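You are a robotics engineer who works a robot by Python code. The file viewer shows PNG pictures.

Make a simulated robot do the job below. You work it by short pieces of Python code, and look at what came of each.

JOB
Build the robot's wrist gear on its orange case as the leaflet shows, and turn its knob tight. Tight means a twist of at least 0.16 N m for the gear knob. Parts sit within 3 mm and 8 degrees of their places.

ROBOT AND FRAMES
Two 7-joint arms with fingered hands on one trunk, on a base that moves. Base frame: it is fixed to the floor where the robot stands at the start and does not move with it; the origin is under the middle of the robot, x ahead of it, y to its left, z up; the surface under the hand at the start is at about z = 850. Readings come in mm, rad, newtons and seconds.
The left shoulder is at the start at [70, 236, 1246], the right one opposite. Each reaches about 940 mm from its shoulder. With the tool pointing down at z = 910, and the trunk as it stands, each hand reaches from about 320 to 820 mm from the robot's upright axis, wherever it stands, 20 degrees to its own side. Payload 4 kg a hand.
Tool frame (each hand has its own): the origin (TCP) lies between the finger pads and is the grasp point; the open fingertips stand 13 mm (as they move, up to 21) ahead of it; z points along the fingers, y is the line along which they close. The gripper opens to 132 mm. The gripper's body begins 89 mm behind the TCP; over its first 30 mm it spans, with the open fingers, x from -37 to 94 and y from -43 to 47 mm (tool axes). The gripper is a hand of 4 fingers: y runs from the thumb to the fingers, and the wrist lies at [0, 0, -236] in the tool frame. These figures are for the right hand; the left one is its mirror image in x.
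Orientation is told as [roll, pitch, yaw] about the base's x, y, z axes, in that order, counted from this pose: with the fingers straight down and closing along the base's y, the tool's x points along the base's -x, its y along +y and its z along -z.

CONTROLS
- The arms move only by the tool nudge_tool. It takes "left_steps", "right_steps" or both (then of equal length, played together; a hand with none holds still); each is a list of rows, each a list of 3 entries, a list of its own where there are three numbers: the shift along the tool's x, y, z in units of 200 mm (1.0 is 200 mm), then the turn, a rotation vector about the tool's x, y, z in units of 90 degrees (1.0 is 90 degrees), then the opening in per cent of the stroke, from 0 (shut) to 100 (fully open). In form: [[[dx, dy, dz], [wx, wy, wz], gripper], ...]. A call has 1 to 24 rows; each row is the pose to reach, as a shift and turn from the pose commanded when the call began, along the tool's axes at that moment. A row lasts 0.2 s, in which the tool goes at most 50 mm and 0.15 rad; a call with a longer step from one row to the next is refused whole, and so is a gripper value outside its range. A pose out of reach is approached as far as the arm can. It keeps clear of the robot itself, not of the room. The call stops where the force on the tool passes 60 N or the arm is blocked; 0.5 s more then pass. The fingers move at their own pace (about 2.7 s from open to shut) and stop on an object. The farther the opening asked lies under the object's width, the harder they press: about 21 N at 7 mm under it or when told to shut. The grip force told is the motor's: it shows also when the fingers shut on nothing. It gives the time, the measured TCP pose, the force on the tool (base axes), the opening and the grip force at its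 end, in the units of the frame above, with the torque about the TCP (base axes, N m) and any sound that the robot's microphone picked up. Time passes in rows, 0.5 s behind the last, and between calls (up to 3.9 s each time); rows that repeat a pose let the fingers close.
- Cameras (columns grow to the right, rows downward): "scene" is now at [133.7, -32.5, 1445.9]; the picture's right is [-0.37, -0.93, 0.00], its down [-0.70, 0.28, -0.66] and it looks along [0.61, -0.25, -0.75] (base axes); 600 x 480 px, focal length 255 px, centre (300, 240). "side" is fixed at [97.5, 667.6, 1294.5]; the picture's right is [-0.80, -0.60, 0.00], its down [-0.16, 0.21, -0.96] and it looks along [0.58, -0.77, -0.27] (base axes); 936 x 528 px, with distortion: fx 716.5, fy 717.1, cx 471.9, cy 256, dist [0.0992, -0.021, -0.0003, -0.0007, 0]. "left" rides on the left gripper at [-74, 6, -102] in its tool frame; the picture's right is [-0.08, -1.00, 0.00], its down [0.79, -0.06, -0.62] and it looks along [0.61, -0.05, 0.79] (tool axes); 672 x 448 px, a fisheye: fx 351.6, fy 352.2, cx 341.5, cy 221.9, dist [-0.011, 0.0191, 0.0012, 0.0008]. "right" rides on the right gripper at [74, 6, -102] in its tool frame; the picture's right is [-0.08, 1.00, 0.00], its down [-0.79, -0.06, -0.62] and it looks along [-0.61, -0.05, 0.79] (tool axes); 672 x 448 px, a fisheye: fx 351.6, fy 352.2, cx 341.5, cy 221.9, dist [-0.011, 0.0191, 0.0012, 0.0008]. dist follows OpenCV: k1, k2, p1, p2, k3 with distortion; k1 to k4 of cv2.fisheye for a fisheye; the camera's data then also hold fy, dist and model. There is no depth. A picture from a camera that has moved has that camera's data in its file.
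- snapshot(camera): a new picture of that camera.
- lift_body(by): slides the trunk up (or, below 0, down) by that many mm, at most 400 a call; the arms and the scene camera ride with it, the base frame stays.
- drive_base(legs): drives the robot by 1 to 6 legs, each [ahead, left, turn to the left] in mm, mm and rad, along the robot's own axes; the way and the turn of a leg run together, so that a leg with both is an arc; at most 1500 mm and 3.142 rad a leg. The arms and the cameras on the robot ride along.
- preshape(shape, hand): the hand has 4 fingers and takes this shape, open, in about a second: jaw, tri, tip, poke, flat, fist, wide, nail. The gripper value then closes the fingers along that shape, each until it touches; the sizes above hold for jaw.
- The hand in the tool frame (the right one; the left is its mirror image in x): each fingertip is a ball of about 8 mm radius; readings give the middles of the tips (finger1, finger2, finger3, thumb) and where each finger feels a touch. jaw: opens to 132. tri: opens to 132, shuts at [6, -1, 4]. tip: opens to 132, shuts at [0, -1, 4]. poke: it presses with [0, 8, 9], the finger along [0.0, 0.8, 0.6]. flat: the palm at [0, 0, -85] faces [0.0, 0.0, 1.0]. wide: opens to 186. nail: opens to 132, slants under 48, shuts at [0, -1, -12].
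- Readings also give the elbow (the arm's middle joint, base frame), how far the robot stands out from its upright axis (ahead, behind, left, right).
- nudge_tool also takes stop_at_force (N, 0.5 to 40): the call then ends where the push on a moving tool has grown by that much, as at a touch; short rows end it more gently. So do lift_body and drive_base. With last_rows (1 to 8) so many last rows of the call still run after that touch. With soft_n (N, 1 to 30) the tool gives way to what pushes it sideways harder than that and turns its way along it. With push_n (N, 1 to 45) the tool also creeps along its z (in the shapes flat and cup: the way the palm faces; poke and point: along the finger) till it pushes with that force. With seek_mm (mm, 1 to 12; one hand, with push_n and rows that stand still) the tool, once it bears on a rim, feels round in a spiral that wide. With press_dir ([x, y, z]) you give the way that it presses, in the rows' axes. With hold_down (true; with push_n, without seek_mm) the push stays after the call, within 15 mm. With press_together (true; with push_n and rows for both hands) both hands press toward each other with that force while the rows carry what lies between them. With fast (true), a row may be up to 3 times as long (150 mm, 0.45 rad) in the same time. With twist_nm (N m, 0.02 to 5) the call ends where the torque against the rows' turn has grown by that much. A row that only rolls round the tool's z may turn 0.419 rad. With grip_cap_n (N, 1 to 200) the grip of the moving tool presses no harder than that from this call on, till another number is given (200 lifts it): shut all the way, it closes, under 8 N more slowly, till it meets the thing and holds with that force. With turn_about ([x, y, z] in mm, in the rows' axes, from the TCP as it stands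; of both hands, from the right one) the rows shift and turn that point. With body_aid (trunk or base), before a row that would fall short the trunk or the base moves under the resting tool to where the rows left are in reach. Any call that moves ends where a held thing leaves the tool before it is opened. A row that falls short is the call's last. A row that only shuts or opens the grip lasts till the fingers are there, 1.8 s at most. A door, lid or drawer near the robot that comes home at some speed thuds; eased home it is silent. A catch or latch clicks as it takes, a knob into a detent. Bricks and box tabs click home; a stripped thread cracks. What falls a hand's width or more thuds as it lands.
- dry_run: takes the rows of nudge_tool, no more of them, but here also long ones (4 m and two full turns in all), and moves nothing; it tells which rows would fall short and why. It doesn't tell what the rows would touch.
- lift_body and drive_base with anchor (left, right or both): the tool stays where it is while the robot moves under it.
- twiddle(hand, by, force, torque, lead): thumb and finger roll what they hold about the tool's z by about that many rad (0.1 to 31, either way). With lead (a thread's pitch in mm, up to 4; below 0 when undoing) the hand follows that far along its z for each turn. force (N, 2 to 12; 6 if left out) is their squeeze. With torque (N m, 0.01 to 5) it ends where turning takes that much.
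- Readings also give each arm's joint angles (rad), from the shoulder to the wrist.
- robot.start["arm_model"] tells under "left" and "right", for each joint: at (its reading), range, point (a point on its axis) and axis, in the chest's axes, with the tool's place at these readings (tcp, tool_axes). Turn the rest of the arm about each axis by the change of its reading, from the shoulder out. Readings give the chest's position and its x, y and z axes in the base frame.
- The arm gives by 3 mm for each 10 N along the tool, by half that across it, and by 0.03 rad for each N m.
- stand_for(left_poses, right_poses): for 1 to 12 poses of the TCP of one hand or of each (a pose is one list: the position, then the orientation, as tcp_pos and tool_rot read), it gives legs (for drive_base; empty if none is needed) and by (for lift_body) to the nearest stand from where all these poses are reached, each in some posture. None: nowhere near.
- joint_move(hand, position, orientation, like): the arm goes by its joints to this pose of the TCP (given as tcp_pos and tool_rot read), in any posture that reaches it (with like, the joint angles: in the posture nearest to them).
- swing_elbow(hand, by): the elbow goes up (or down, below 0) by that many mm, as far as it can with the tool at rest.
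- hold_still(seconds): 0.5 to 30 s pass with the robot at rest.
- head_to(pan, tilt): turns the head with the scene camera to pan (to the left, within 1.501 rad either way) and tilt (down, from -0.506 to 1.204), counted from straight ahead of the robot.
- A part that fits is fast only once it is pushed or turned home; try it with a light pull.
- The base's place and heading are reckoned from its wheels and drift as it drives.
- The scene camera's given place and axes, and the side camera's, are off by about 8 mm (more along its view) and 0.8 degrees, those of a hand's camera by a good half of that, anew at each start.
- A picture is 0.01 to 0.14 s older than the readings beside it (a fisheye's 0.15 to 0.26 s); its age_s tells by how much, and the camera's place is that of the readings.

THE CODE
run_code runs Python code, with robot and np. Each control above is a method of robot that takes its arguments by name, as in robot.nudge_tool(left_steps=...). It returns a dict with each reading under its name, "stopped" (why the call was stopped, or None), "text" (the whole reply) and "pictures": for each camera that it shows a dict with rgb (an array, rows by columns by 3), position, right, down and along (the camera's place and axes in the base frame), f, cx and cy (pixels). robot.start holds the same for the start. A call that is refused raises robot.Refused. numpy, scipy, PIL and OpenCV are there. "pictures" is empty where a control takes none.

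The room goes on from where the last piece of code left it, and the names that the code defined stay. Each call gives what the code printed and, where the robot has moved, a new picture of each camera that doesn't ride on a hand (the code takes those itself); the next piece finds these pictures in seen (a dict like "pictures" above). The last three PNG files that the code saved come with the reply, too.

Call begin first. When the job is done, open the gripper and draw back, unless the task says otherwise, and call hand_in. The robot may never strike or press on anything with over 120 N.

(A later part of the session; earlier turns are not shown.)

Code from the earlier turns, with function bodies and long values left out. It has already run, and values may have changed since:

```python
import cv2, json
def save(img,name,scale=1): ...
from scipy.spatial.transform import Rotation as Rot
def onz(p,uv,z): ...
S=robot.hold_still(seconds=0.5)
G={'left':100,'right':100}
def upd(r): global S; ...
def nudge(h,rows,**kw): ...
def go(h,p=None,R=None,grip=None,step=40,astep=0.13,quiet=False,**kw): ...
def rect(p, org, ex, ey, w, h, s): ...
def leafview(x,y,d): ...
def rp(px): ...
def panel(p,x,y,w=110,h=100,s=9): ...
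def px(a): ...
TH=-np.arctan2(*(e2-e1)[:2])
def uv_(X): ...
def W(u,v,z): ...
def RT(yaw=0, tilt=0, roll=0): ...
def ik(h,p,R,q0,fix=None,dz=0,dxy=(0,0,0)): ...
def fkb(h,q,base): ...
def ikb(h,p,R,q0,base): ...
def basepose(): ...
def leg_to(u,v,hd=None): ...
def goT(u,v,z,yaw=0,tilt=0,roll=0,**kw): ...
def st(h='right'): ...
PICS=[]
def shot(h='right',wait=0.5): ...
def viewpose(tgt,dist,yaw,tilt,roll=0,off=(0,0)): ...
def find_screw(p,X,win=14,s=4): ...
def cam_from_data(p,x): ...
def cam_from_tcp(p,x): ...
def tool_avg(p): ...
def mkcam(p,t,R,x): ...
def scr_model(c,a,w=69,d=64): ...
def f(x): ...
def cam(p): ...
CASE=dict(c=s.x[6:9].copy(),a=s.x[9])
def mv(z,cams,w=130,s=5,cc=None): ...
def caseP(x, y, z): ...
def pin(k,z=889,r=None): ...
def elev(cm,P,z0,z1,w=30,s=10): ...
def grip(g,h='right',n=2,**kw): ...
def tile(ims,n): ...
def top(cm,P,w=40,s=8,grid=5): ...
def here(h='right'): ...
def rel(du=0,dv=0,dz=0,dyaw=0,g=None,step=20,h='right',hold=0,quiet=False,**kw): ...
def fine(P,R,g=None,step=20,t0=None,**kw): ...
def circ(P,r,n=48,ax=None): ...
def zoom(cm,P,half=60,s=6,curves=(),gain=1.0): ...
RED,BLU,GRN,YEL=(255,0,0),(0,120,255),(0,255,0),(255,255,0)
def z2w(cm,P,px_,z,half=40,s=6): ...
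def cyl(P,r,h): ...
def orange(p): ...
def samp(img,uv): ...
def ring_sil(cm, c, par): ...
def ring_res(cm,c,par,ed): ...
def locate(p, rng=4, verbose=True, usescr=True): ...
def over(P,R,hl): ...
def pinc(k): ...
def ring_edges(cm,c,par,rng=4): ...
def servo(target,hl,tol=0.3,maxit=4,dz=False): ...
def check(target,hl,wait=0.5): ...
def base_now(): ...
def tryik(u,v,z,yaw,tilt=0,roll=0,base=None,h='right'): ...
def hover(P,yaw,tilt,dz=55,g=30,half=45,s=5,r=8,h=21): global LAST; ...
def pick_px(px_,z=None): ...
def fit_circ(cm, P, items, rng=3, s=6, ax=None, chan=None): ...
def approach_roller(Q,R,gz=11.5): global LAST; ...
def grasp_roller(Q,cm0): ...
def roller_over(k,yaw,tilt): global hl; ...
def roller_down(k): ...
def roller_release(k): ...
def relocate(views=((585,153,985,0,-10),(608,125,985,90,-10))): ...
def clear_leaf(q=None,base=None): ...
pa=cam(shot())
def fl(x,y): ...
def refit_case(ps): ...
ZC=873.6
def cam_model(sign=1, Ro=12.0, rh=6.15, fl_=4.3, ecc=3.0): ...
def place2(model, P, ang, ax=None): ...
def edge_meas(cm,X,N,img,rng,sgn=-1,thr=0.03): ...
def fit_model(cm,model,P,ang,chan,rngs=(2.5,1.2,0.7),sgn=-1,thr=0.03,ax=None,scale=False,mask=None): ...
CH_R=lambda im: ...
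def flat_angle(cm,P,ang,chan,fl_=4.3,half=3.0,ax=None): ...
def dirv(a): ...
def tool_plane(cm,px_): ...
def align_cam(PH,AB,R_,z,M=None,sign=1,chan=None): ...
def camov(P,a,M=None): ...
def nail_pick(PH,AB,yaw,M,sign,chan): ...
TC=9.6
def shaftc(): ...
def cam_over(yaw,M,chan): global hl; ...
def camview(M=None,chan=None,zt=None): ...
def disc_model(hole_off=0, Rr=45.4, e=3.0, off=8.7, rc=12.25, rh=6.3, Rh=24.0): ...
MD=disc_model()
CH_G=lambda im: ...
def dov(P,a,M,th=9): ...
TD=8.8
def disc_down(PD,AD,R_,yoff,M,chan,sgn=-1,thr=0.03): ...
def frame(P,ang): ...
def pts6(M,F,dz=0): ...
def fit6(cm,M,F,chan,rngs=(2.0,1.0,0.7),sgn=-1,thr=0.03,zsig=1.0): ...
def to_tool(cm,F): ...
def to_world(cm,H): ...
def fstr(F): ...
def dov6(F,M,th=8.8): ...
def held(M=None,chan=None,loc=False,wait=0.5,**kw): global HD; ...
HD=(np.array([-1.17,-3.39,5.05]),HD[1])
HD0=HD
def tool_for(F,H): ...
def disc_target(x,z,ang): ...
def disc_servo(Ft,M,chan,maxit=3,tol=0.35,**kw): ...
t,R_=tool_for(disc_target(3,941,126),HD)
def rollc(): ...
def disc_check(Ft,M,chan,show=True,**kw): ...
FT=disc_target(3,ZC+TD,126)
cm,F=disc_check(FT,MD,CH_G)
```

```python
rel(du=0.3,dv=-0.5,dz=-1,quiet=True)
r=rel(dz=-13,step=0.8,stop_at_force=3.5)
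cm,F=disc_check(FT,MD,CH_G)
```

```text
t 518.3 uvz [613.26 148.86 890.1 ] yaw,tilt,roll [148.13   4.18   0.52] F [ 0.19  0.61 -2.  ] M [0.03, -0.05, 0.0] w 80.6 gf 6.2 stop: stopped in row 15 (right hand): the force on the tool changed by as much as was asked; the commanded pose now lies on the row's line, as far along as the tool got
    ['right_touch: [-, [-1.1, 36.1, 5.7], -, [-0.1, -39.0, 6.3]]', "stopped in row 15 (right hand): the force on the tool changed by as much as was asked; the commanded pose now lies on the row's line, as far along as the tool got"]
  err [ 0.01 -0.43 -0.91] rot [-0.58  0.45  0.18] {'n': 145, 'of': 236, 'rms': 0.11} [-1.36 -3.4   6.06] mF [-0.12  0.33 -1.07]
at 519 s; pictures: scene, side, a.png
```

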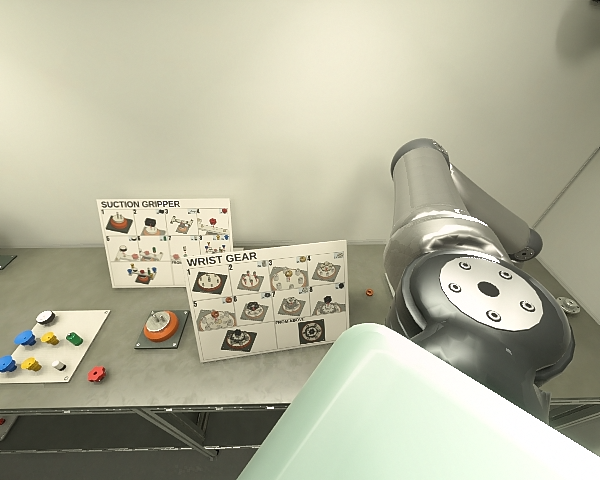

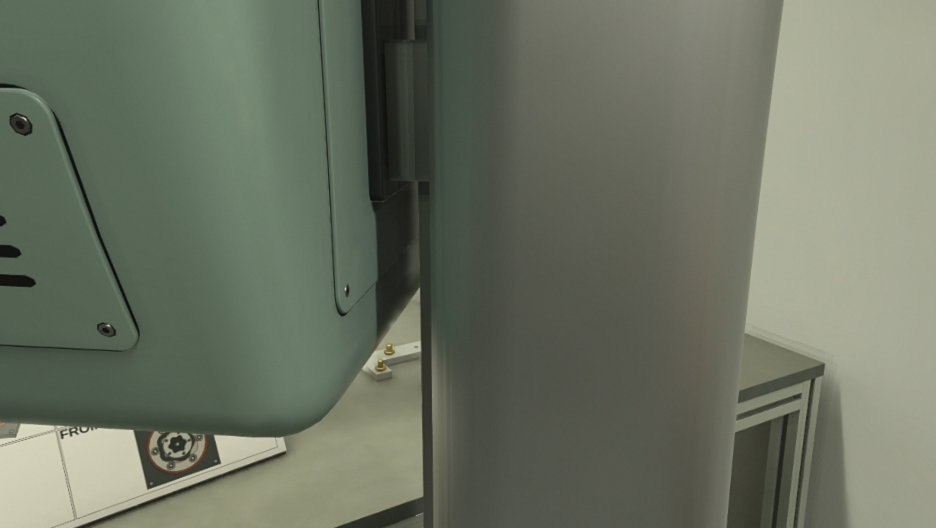

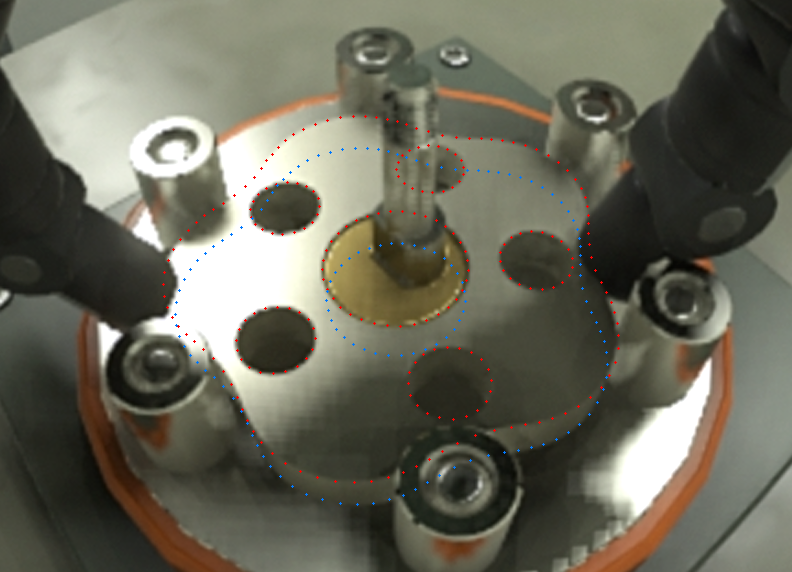

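```python
grip(63); st()
rel(dz=30,step=4,stop_at_force=4); rel(dz=40,quiet=True)
goT(612,152,950,90,-10,grip=100)
cm=locate(shot()); F,inf=fit6(cm,MD,FT,CH_G,sgn=0,zsig=2); print(fstr(F),inf,'err',uv_(FT[0]-F[0]))
a0=zoom(cm,F[0],120,2.2,dov6(F,MD)[:1],1.0)
upd(robot.preshape(shape='nail',hand='right')); G['right']=100; grip(30)
goT(700,300,950,70,0)
PK=W(761.2,363.2,859.9)
goT(745,340,905,60,0); cm=cam(shot()); KV=[cm]
save(np.hstack([a0,top(cm,PK,44,12)]),'a.png')
```

```text
t 519.7 uvz [611.23 148.28 890.1 ] yaw,tilt,roll [148.02   4.18   0.63] F [-0.18  0.47  0.1 ] M [0.01, 0.0, -0.01] w 84.2 gf 0.0 stop: None
    ['right_touch: [-, -, -, [1.9, -43.3, 9.7]]']
t 521.8 uvz [611.78 149.89 918.6 ] yaw,tilt,roll [148.02   4.18   0.63] F [-0.52 -0.31 -0.1 ] M [0.0, 0.0, 0.0] w 82.3 gf 0.0 stop: None
t 525.5 uvz [613.68 149.14 949.8 ] yaw,tilt,roll [89.81 -9.91 -0.34] F [-0.3  -0.33  1.1 ] M [0.01, 0.0, 0.01] w 131.9 gf 0.0 stop: None
locate: ring pts 94 screws [0, 1, 2, 3] shift [-0.85  0.11 -0.17] rot [-0.    0.02  0.06] rms 0.31
pos [612.33 151.99 882.87] ang 127.2 lean(u,v) [0.64 0.47] {'n': 156, 'of': 236, 'rms': 0.15} err [ 0.37  0.11 -0.47]
t 531.4 uvz [698.53 298.26 948.2 ] yaw,tilt,roll [69.98 -0.17  0.11] F [-1.66 -0.43 -0.3 ] M [0.04, 0.06, 0.03] w 39.4 gf 0.1 stop: None
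t 532.5 uvz [744.05 340.26 905.5 ] yaw,tilt,roll [60.01  0.17 -0.23] F [0.5  0.09 0.5 ] M [-0.01, -0.02, 0.0] w 39.4 gf 0.2 stop: None
at 533 s; pictures: scene, side, a.png
```

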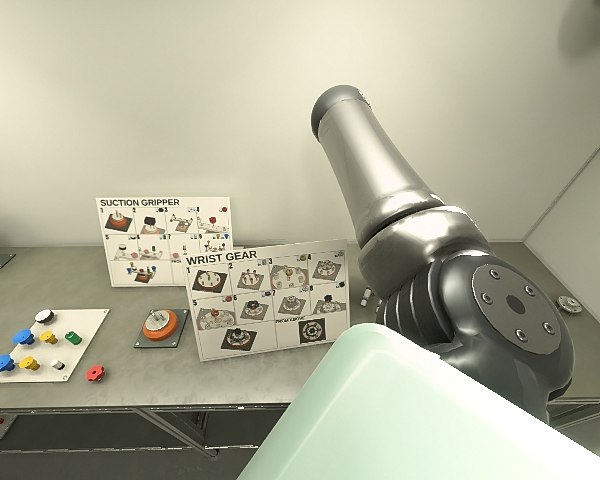

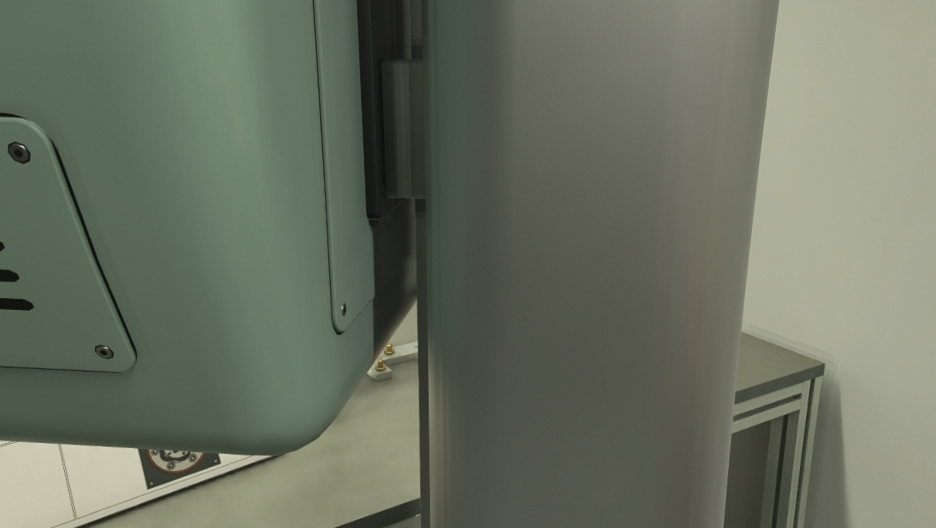

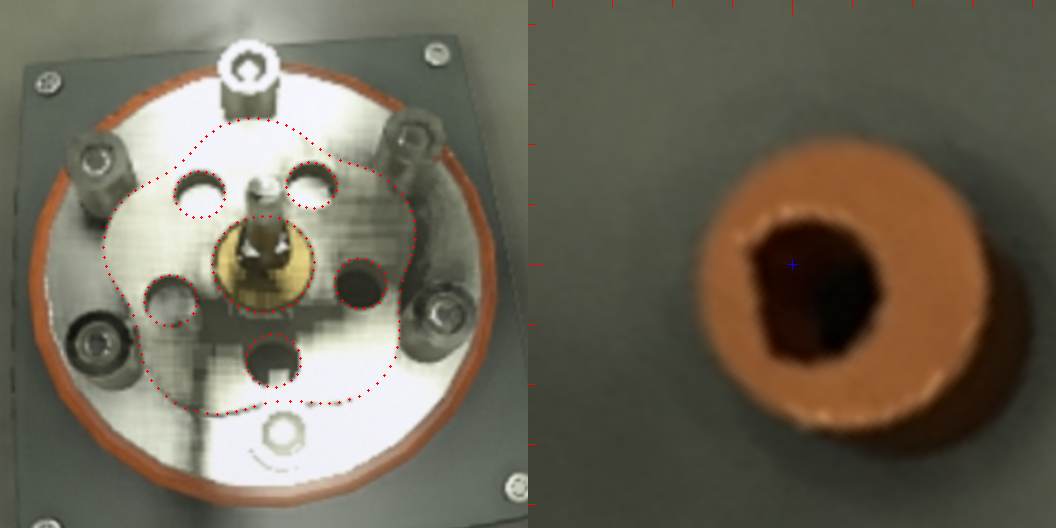

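```python
MK=cam_model(-1); CH_K=CH_R
PH,AB,inf=fit_model(cm,MK,W(759,361.8,859.9),99.6,CH_K); print(uv_(PH),AB,flat_angle(cm,PH,AB,CH_K),inf)
print('foot',[uv_(onz(pa,fl(*a),853)).round() for a in [(104,217),(50,300),(3,392)]])
goT(758,356,890,45,0); cm=cam(shot()); P2,a2,inf=fit_model(cm,MK,PH,AB,CH_K); print(uv_(P2),a2,flat_angle(cm,P2,a2,CH_K),inf,clear_leaf())
save(np.hstack([zoom(cm,P2,50,4.48,camov(P2,a2,MK),1.3),cm['rgb'][::-1,::-1]]),'a.png')
```

```text
[758.76 361.65 859.9 ] 101.80134586656295 98.53579252699829 {'n': 83, 'of': 120, 'rms': 0.23, 'k': 1.0}
foot [array([785., 481., 853.]), array([697., 466., 853.]), array([612., 449., 853.])]
t 534.0 uvz [760.71 356.13 890.1 ] yaw,tilt,roll [44.66 -0.06 -0.29] F [0.25 0.74 0.2 ] M [0.0, 0.02, 0.03] w 39.4 gf 0.0 stop: None
[760.13 362.74 859.9 ] 101.40894959495952 101.20102227564466 {'n': 96, 'of': 120, 'rms': 0.2, 'k': 1.0} [313. 143. 112. 106. 111.  44.]
at 534 s; pictures: scene, side, a.png
```

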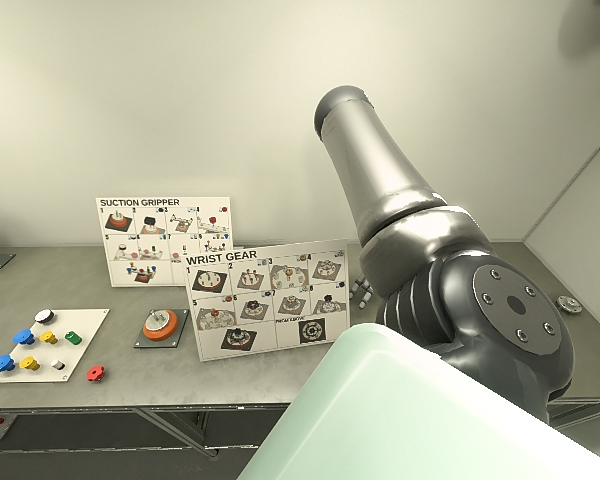

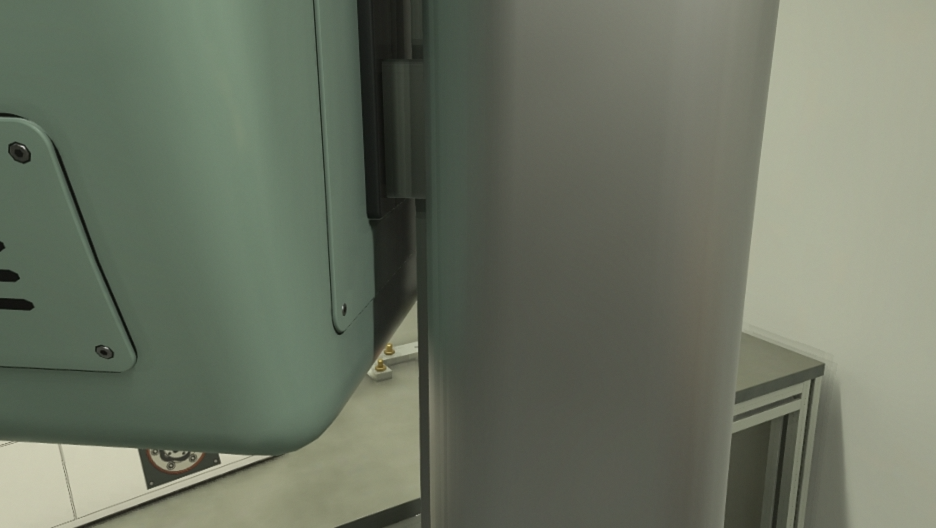

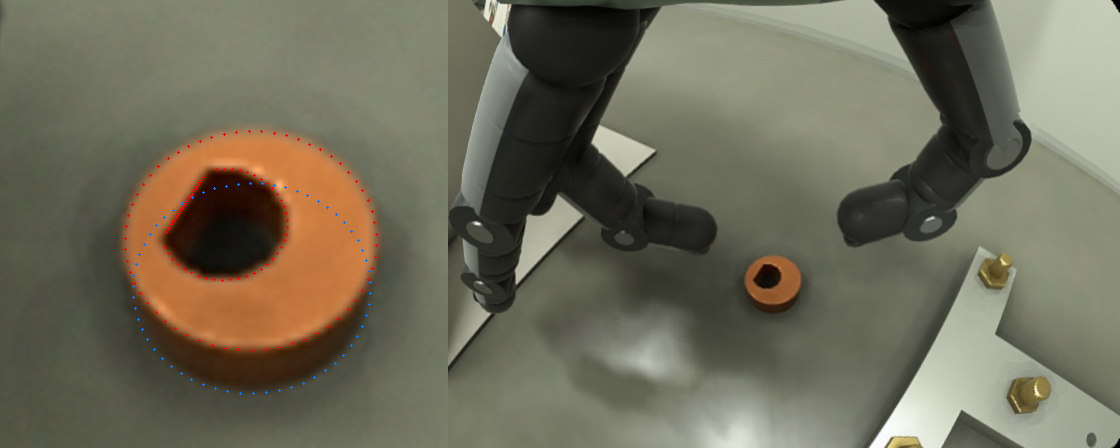

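```python
PH=P2.copy(); AB=100.5
hl,hd=nail_pick(PH,AB,42,MK,-1,CH_K)
```

```text
[759.76 362.7  859.9 ] 103.8 {'n': 100, 'of': 120, 'rms': 0.18, 'k': 1.0}
t 537.1 uvz [760.16 360.54 854.3 ] yaw,tilt,roll [41.91 -0.29 -0.11] F [-1.58 -0.08  0.1 ] M [0.01, -0.01, -0.01] w 35.0 gf 0.1 stop: None
[759.94 362.57 859.9 ] 102.0 {'n': 109, 'of': 120, 'rms': 0.19, 'k': 1.0} err [-1.28 -0.24  5.48]
t 540.0 uvz [758.56 360.23 846.3 ] yaw,tilt,roll [41.91 -0.29 -0.11] F [0.  0.  0.2] M [-0.01, 0.0, 0.01] w 34.8 gf 0.0 stop: stopped in row 8 (right hand): the force on the tool changed by as much as was asked; the commanded pose now lies on the row's line, as far along as the tool got
    ["stopped in row 8 (right hand): the force on the tool changed by as much as was asked; the commanded pose now lies on the row's line, as far along as the tool got"]
down [759.15 360.36 847.01] [0.07, 0.03, 0.56] err [-0.32  0.28 12.88]
t 542.4 uvz [757.63 362.34 847.8 ] yaw,tilt,roll [42.02 -0.23  0.8 ] F [-2.22  1.82  5.2 ] M [0.53, 0.2, 0.03] w 19.5 gf 5.7 stop: None
    ['right_touch: [[22.3, 97.7, -1.0], [0.1, 10.5, -11.1], [-22.9, 96.8, -1.0], [-0.2, -13.3, -13.2]]']
[757.89 362.7  847.43] [ -2.43   1.44 -12.46] 101.30219251544973 {'n': 93, 'of': 120, 'rms': 0.2, 'k': 1.0}
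t 544.5 uvz [758.55 361.09 864.9 ] yaw,tilt,roll [41.96 -0.34 -0.17] F [ 0.35 -0.62 -0.1 ] M [0.03, 0.01, 0.01] w 19.5 gf 5.3 stop: None
    ['right_touch: [-, [-1.1, 10.1, -11.4], -, [0.0, -12.5, -12.8]]']
held [ -2.48   1.49 -12.46] 100.06315205059636 99.8667761558961 {'n': 100, 'of': 120, 'rms': 0.11, 'k': 1.0}
at 546 s; pictures: scene, side, a.png
```

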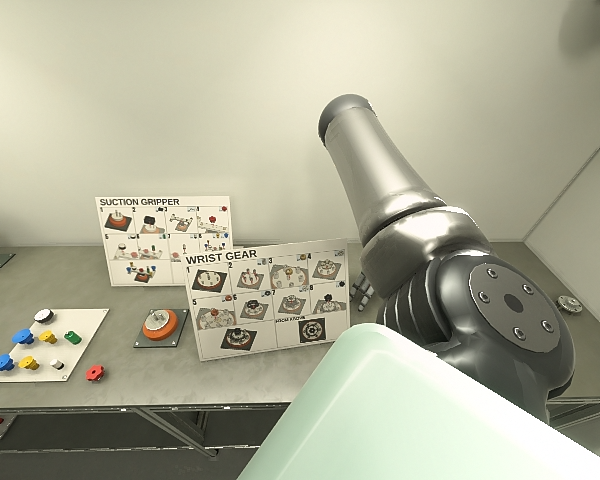

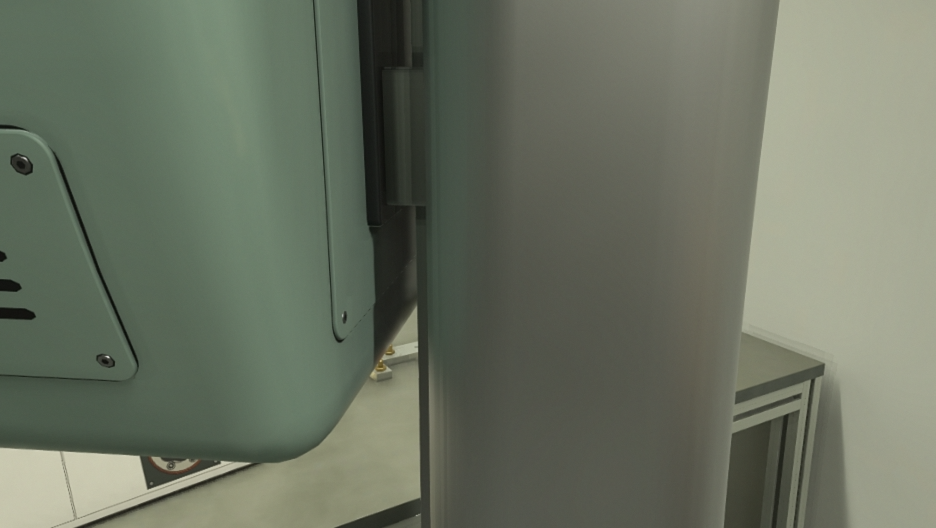

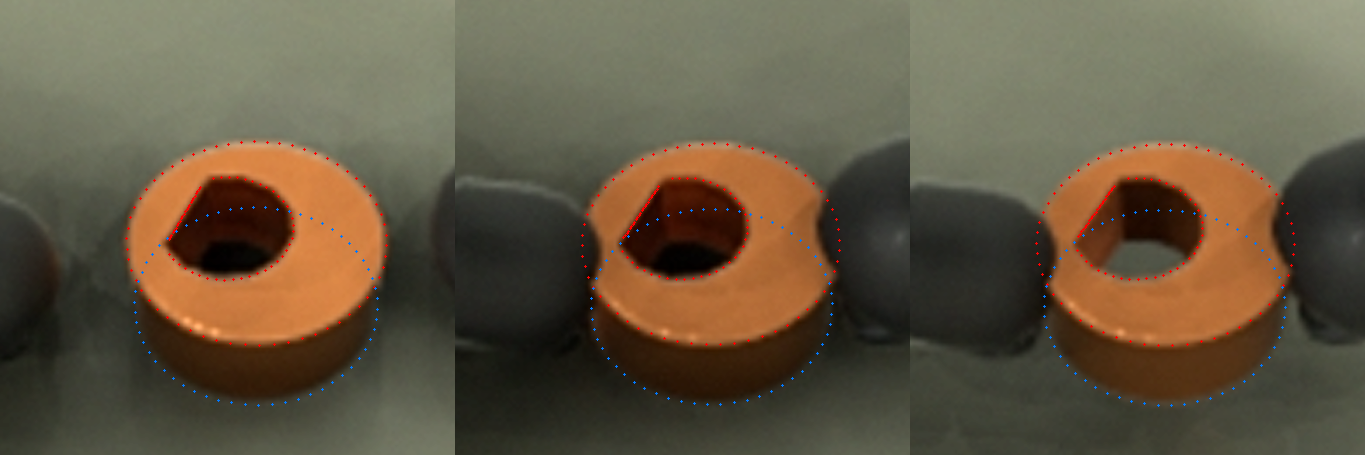

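```python
goT(765,335,905,42,0,step=12); goT(700,260,950,80,0,step=15,astep=0.1); goT(640,200,950,150,0,step=15,astep=0.1)
a0=cam_over(212.8,MK,CH_K); print(S['right_joint angles'])
rel(dz=-29,step=3,stop_at_force=3)
cm,q=servo(caseP(0,0,896+TC),hl,tol=0.3,maxit=3,dz=True)
P2,a2,inf=fit_model(cm,MK,q,-89.2,CH_K); print(cm['R'].T@(P2-cm['t']),a2,flat_angle(cm,P2,a2,CH_K),inf)
save(np.hstack([a0,zoom(cm,q-[0,0,10],70,3.5,camov(q,-89.2,MK)+shaftc(),1.1),cv2.resize(cm['rgb'][::-1,::-1],(735,490))]),'a.png',0.8)
```

```text
t 547.0 uvz [765.33 335.28 907.4 ] yaw,tilt,roll [41.85  0.06  0.23] F [ 0.11  0.26 -0.6 ] M [0.05, 0.0, -0.01] w 19.5 gf 5.2 stop: None
    ['right_touch: [-, [-0.4, 9.8, -10.7], -, [-0.2, -12.9, -13.3]]']
t 549.0 uvz [700.6  260.09 947.6 ] yaw,tilt,roll [80.24 -0.34 -0.06] F [ 0.    0.54 -0.7 ] M [-0.02, 0.01, -0.01] w 19.5 gf 4.6 stop: None
    ['right_touch: [-, [-0.9, 9.8, -11.0], -, [0.5, -13.3, -12.4]]']
t 552.0 uvz [638.99 199.97 952.  ] yaw,tilt,roll [149.97   0.17  -0.06] F [-0.4   1.02 -0.2 ] M [0.02, -0.01, 0.02] w 19.5 gf 5.2 stop: None
    ['right_touch: [-, [0.3, 10.6, -11.0], -, [-0.2, -12.6, -13.4]]']
t 556.0 uvz [614.97 156.83 925.8 ] yaw,tilt,roll [-147.28   -0.29    0.23] F [-0.58 -0.44 -0.4 ] M [0.01, 0.04, -0.01] w 19.5 gf 5.0 stop: None
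    ['right_touch: [-, [0.2, 9.6, -10.6], -, [0.0, -13.1, -13.1]]']
locate: ring pts 58 screws [0, 1, 3] shift [-0.25 -0.24  0.83] rot [-0.02 -0.01  0.02] rms 0.51
held [ -2.48   1.49 -12.46] [ -2.42   1.53 -12.46] -89.7383588045853 -89.26475528486395 {'n': 65, 'of': 120, 'rms': 0.06, 'k': 1.0}
locate: ring pts 58 screws [0, 1, 3] shift [-0.27 -0.27  0.91] rot [-0.02 -0.    0.02] rms 0.43
  err [-0.6   0.51 -2.91]
  err [ 0.28  0.35 -0.07]
[1.573, 0.991, 1.981, 1.883, 1.176, -0.131, -2.524]
t 560.3 uvz [613.49 157.87 894.4 ] yaw,tilt,roll [-147.4    -0.23    0.34] F [-0.1  -1.11 -0.7 ] M [-0.02, 0.0, 0.01] w 19.5 gf 4.3 stop: None
    ['right_touch: [-, [-0.3, 10.4, -11.1], -, [-0.5, -13.2, -13.3]]']
locate: ring pts 65 screws [0, 1, 3] shift [-0.15 -0.47  1.12] rot [-0.02  0.    0.04] rms 0.46
  err [ 0.19  0.01 -2.57]
  err [-0.   -0.34 -0.63]
  err [-0.14  0.42  0.09]
  err [-0.18  0.39  0.13]
[ -1.67   1.94 -12.45] -82.7363660993077 -77.8159778758431 {'n': 47, 'of': 120, 'rms': 0.16, 'k': 1.0}
at 564 s; pictures: scene, side, a.png
```

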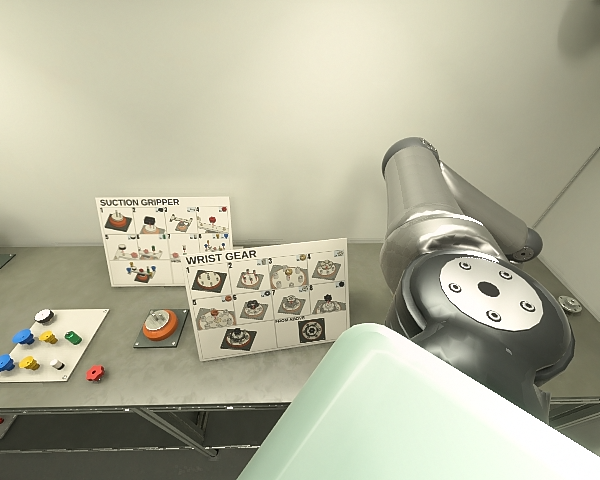

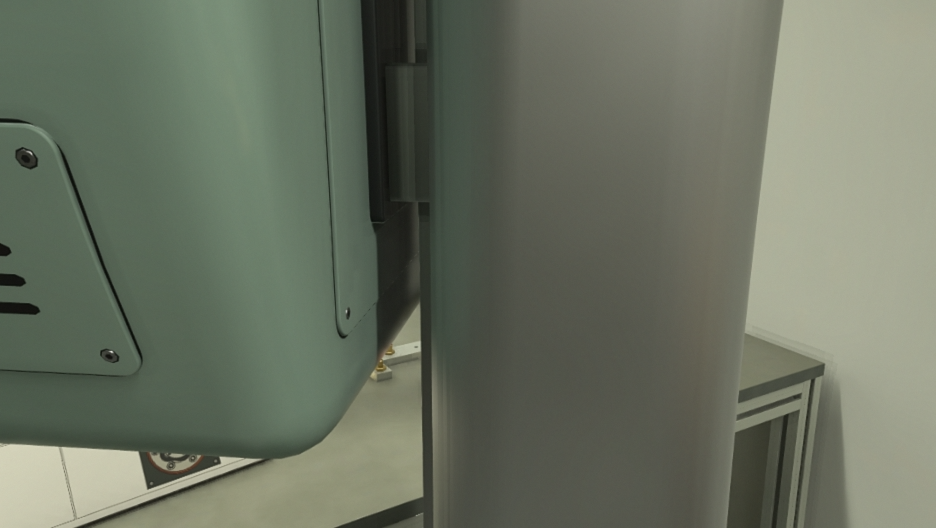

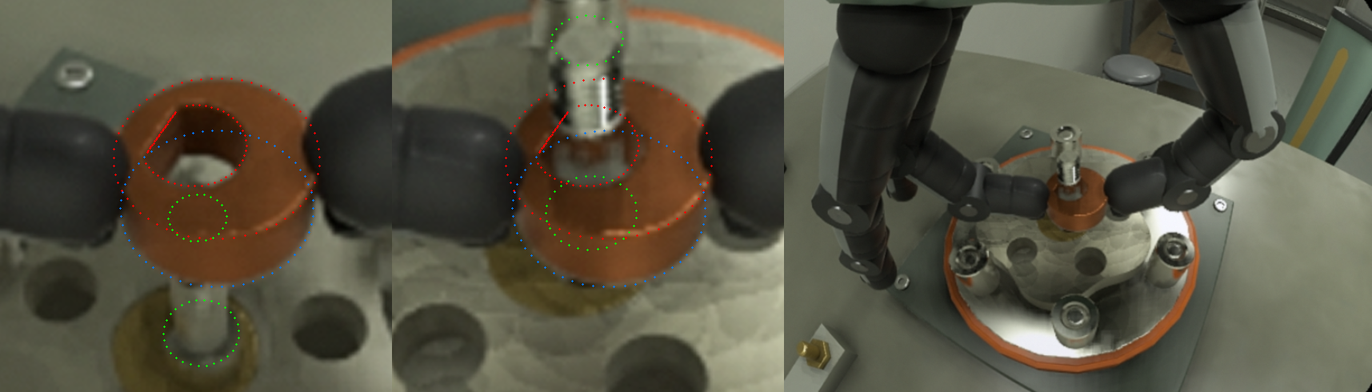

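```python
rel(dz=-14,step=0.8,stop_at_force=3)
save(camview(MK,CH_K,ZC+2*TC),'a.png')
```

```text
t 568.0 uvz [614.33 156.26 879.2 ] yaw,tilt,roll [-147.4    -0.11    0.34] F [0.19 0.07 0.9 ] M [-0.01, -0.01, 0.0] w 19.9 gf 5.2 stop: stopped in row 18 (right hand): the force on the tool changed by as much as was asked; the commanded pose now lies on the row's line, as far along as the tool got
    ['right_touch: [-, [0.8, 9.8, -12.1], -, [0.3, -15.1, -12.2]]', "stopped in row 18 (right hand): the force on the tool changed by as much as was asked; the commanded pose now lies on the row's line, as far along as the tool got"]
  err [-0.27  0.75 -0.38] meanF [-0.15  0.53  0.51]
  in hand [ -1.83   1.65 -12.46] -88.6 {'n': 55, 'of': 120, 'rms': 0.17, 'k': 1.0}
at 569 s; pictures: scene, side, a.png
```

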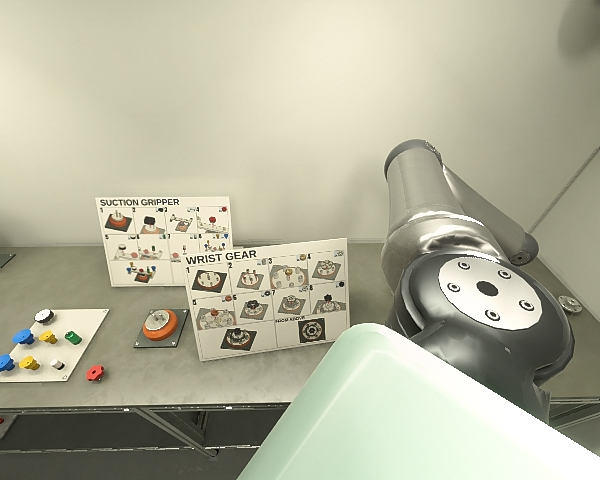

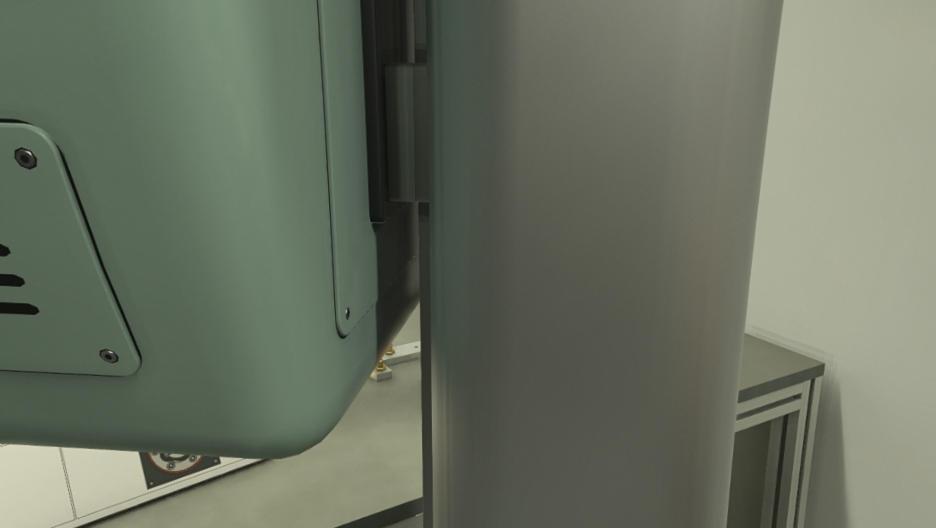

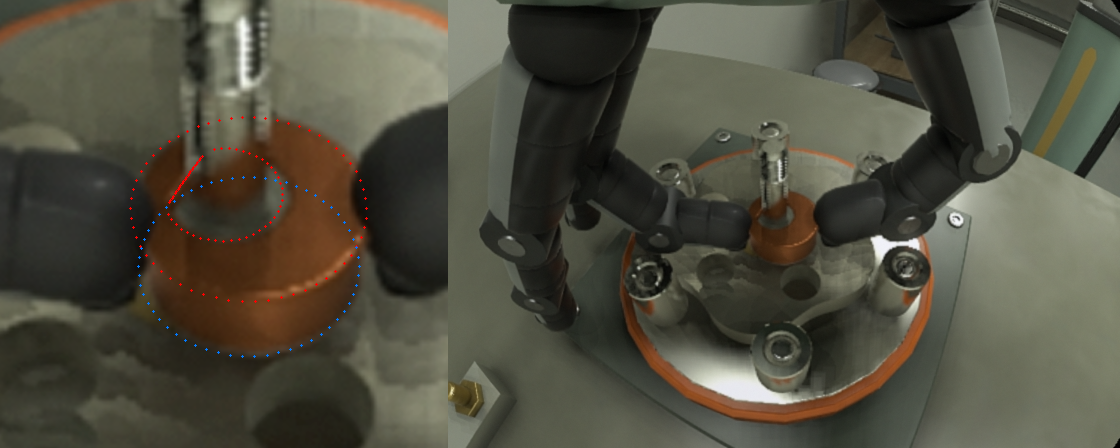

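```python
grip(26); rel(dz=35,step=4,stop_at_force=4); rel(dz=50,quiet=True)
upd(robot.preshape(shape='tip',hand='right')); G['right']=100
goT(630,152,990,120,0); goT(660,150,1000,20,0)
x,y,a=S['robot x, y, heading']; dturn=TH+np.radians(26)-a
r=upd(robot.drive_base(legs=[[0,0,float(dturn)]],anchor='right')); print(r['stopped'],basepose())
r=upd(robot.drive_base(legs=leg_to(135,350),anchor='right')); print(r['stopped'],basepose(),S['chest position']); st()
upd(robot.head_to(pan=-0.8,tilt=0.85))
relocate(views=((590,153,975,0,-12),(610,130,975,90,-12))); refit_case(PICS[-2:])
ims=[]
for p in PICS[-2:]:
    cm=locate(p); F,inf=fit6(cm,MD,disc_target(3,ZC+TD,126),CH_G,sgn=0,zsig=1); print(fstr(F),inf)
    ims.append(zoom(cm,caseP(0,0,885),100,2.8,[(place2(MK,caseP(0,0,ZC+2*TC),-90+np.degrees(CASE['a']))[0][:60],GRN)]))
save(np.hstack(ims),'a.png')
```

```text
t 572.7 uvz [613.08 157.81 915.3 ] yaw,tilt,roll [-147.34   -0.17    0.4 ] F [-0.46  0.36  0.8 ] M [0.0, -0.02, 0.0] w 35.3 gf 0.1 stop: None
t 577.6 uvz [629.8  153.52 989.2 ] yaw,tilt,roll [120.11   0.46   0.17] F [ 0.63 -0.51 -0.1 ] M [0.02, 0.04, -0.03] w 132.2 gf 0.1 stop: None
t 580.9 uvz [659.14 151.8  998.4 ] yaw,tilt,roll [19.85  0.17 -0.29] F [-0.05  0.95  0.4 ] M [0.01, 0.0, -0.02] w 132.2 gf 0.1 stop: None
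None (array([127.33, 556.06]), np.float64(25.175557763674124))
None (array([138.87, 347.61]), np.float64(25.232853543187208)) [259.2, 277.4, 1366.9]
t 590.0 uvz [655.37 148.28 998.3 ] yaw,tilt,roll [19.68  0.06 -0.34] F [0.47 0.18 0.4 ] M [-0.02, -0.01, -0.01] w 132.2 gf 0.0 stop: None
t 593.0 uvz [589.93 151.64 973.6 ] yaw,tilt,roll [  0.08 -12.09   0.06] F [-0.23 -0.52  0.3 ] M [0.01, 0.05, 0.02] w 132.2 gf 0.1 stop: None
t 596.6 uvz [611.7  128.17 975.  ] yaw,tilt,roll [ 90.15 -11.75   0.17] F [ 0.02 -0.32  0.  ] M [0.02, 0.0, 0.02] w 132.2 gf 0.0 stop: None
case [608.14 149.7  861.15] -0.07082976205680301 8 0.33150539268874046
case [608.15 149.69 861.15] -0.0741138020848764 [0, 1, 2, 3, 0, 1, 2, 3] 0.3144001380897139
locate: ring pts 95 screws [0, 1, 2, 3] shift [0.06 0.05 0.11] rot [ 0.    0.   -0.03] rms 0.29
pos [607.84 146.35 882.56] ang 126.1 lean(u,v) [-0.19  0.1 ] {'n': 168, 'of': 236, 'rms': 0.12}
locate: ring pts 79 screws [0, 1, 2, 3] shift [-0.03  0.05  0.4 ] rot [0.01 0.01 0.03] rms 0.34
pos [607.52 146.67 881.75] ang 126.0 lean(u,v) [ 1.26 -0.65] {'n': 114, 'of': 236, 'rms': 0.2}
at 597 s; pictures: scene, side, a.png
```

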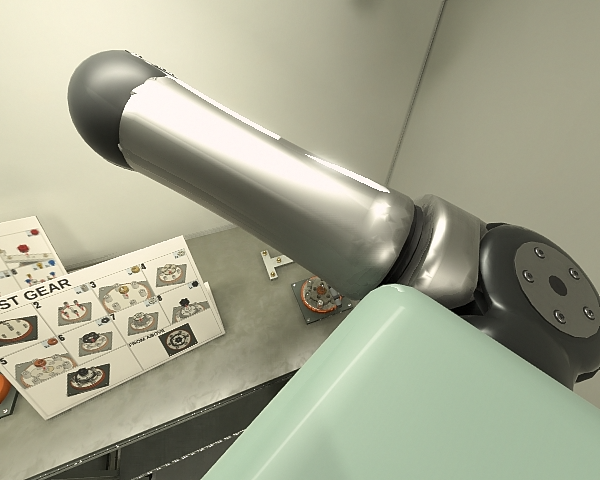

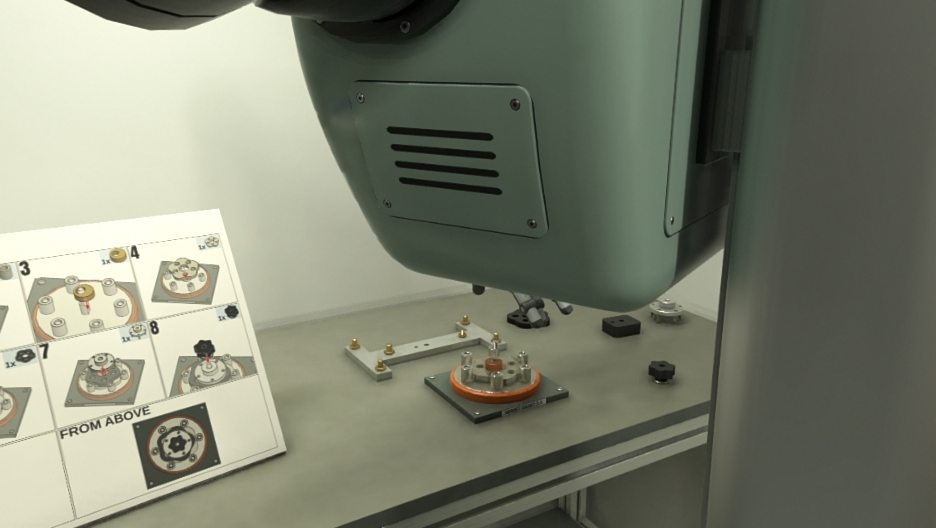

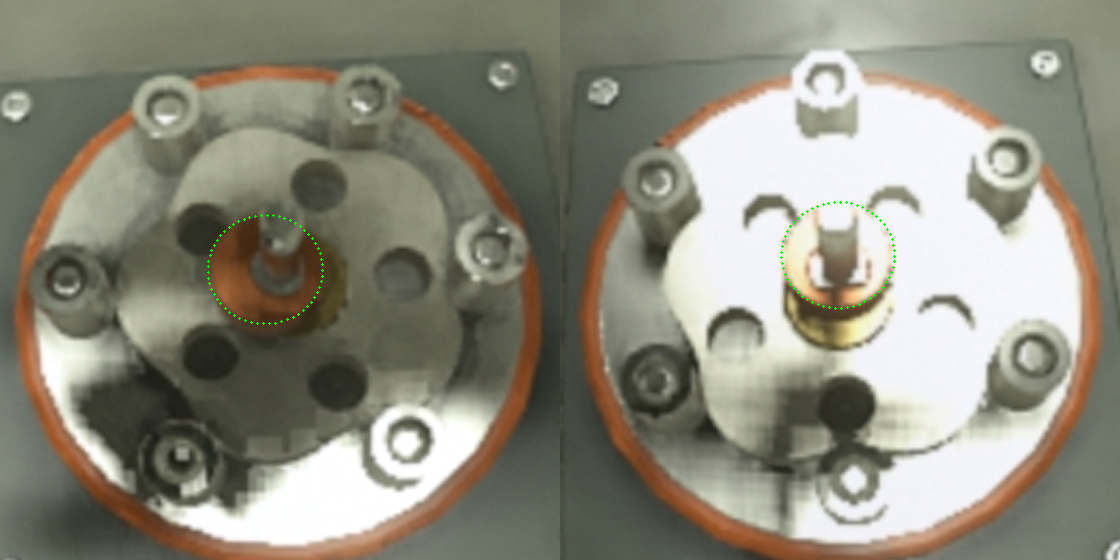

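```python
grip(68)
goT(760,-30,950,20,0); KV=[cam(shot())]
goT(805,-50,905,0,0); KV.append(cam(shot())); print(S['right_joint angles'],S['chest position'])
PBL=W(812,-47,859.1)
save(np.hstack([np.clip(top(c_,PBL,110,5,10)*1.8,0,255).astype(np.uint8) for c_ in KV]),'a.png')
```

```text
t 601.6 uvz [759.16 -29.19 950.4 ] yaw,tilt,roll [19.79 -0.29 -0.06] F [ 0.54 -0.    0.1 ] M [0.03, 0.0, -0.01] w 91.8 gf 0.0 stop: None
t 603.2 uvz [803.08 -51.39 906.5 ] yaw,tilt,roll [-0.03  0.17  0.  ] F [-0.45 -1.04  0.4 ] M [0.0, -0.01, 0.01] w 91.8 gf 0.1 stop: None
[1.745, 0.518, 2.379, 1.279, 0.726, 0.368, 1.682] [259.7, 276.1, 1371.5]
at 604 s; pictures: scene, side, a.png
```

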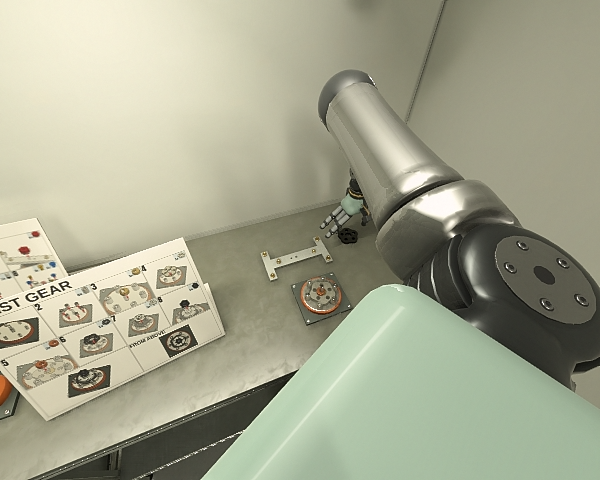

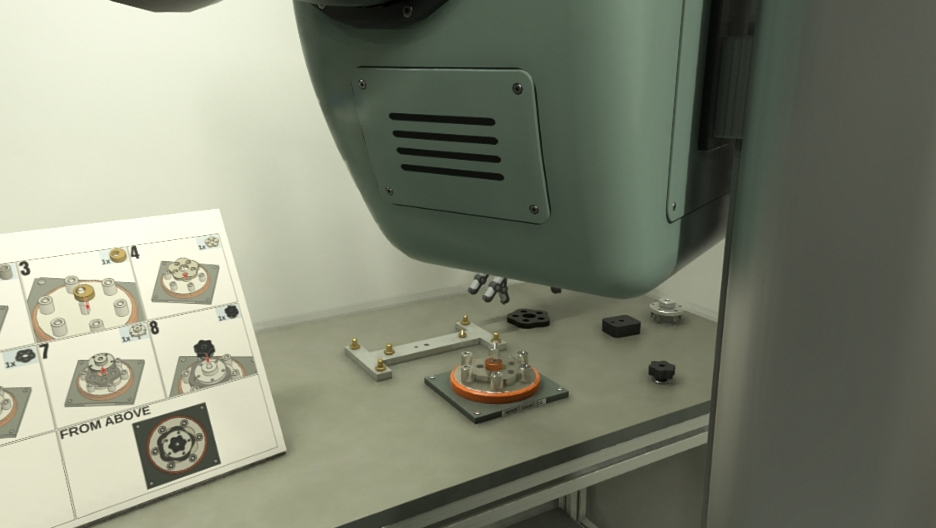

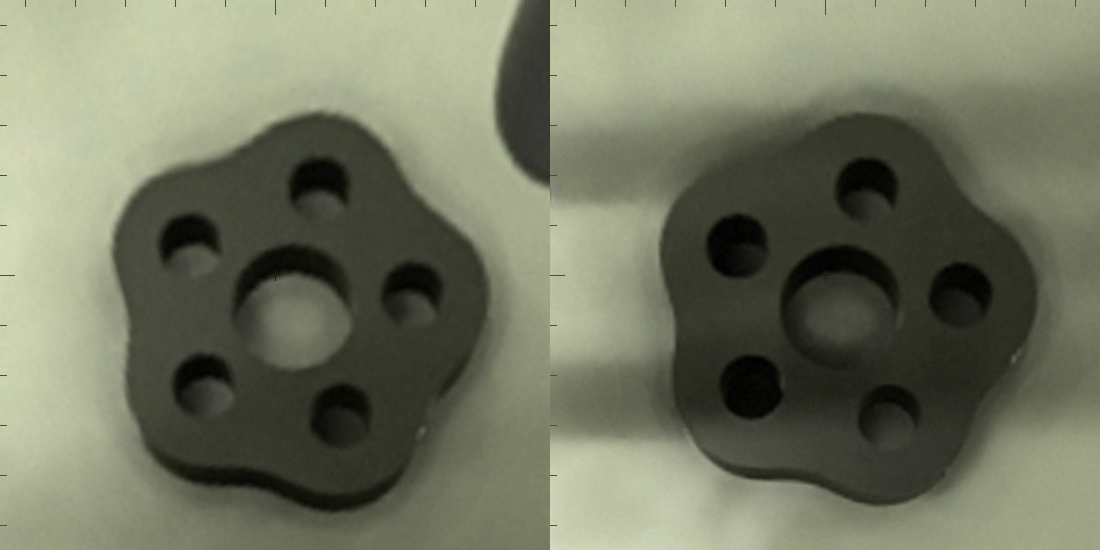

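```python
MBL=disc_model(hole_off=36); CH_B=lambda im:np.log(im.mean(2)+6)
for c_ in KV:
    P_,a_,inf=fit_model(c_,MBL,W(805.8,-50,859.1),23.6,CH_B,sgn=0,scale=True,rngs=(1.5,1,0.6)); print(uv_(P_),round(a_,1),inf)
PD,AD=P_.copy(),a_
yaw=AD+144+4-90; R_=RT(yaw,0,0.4); grip(64)
go('right',np.r_[(PD-R_@[0,3,4.5])[:2],900],R_,quiet=True); st()
PD,AD,cm=disc_down(PD,AD,R_,3,MBL,CH_B,sgn=0)
save(np.hstack([zoom(cm,PD,150,2.2,dov(PD,AD,MBL),1.6)[106:-106],cm['rgb'][::-1,::-1]]),'a.png')
```

```text
[805.38 -50.84 859.1 ] 23.5 {'n': 177, 'of': 236, 'rms': 0.13, 'k': 0.988}
[805.44 -50.27 859.1 ] 23.5 {'n': 199, 'of': 236, 'rms': 0.11, 'k': 0.992}
t 607.6 uvz [810.28 -50.29 900.1 ] yaw,tilt,roll [81.73 -0.11  0.63] F [ 1.   -0.36 -0.7 ] M [0.02, 0.03, 0.03] w 84.8 gf 0.1 stop: None
[805.63 -50.78 859.1 ] 23.9 {'n': 173, 'of': 236, 'rms': 0.19, 'k': 1.0}
t 609.5 uvz [808.06 -49.01 875.  ] yaw,tilt,roll [81.5   0.34  0.63] F [-0.09 -0.04 -0.5 ] M [-0.01, -0.01, 0.0] w 84.8 gf 0.1 stop: None
[805.46 -49.5  859.1 ] 23.9 {'n': 190, 'of': 236, 'rms': 0.19, 'k': 1.0} err [ -0.18  -0.93 -11.82]
[805.07 -50.6  859.1 ] 23.9 {'n': 164, 'of': 236, 'rms': 0.19, 'k': 1.0} err [ 0.25  0.82 -2.58]
[804.37 -51.37 859.1 ] 23.9 {'n': 192, 'of': 236, 'rms': 0.1, 'k': 1.0} err [-0.13  0.13 -3.2 ]
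t 614.4 uvz [808.07 -49.87 862.5 ] yaw,tilt,roll [81.44  0.46  0.63] F [ 0.13 -0.06 -0.4 ] M [-0.03, 0.01, 0.01] w 84.3 gf 0.0 stop: stopped in row 7 (right hand): the force on the tool changed by as much as was asked; the commanded pose now lies on the row's line, as far along as the tool got
    ['right_touch: [-, [5.2, 52.0, 14.3], -, -]', "stopped in row 7 (right hand): the force on the tool changed by as much as was asked; the commanded pose now lies on the row's line, as far along as the tool got"]
down [807.81 -50.17 862.83] [-0.16, 0.11, 0.22] disc in tool [0.83 3.13 3.76]
at 615 s; pictures: scene, side, a.png
```

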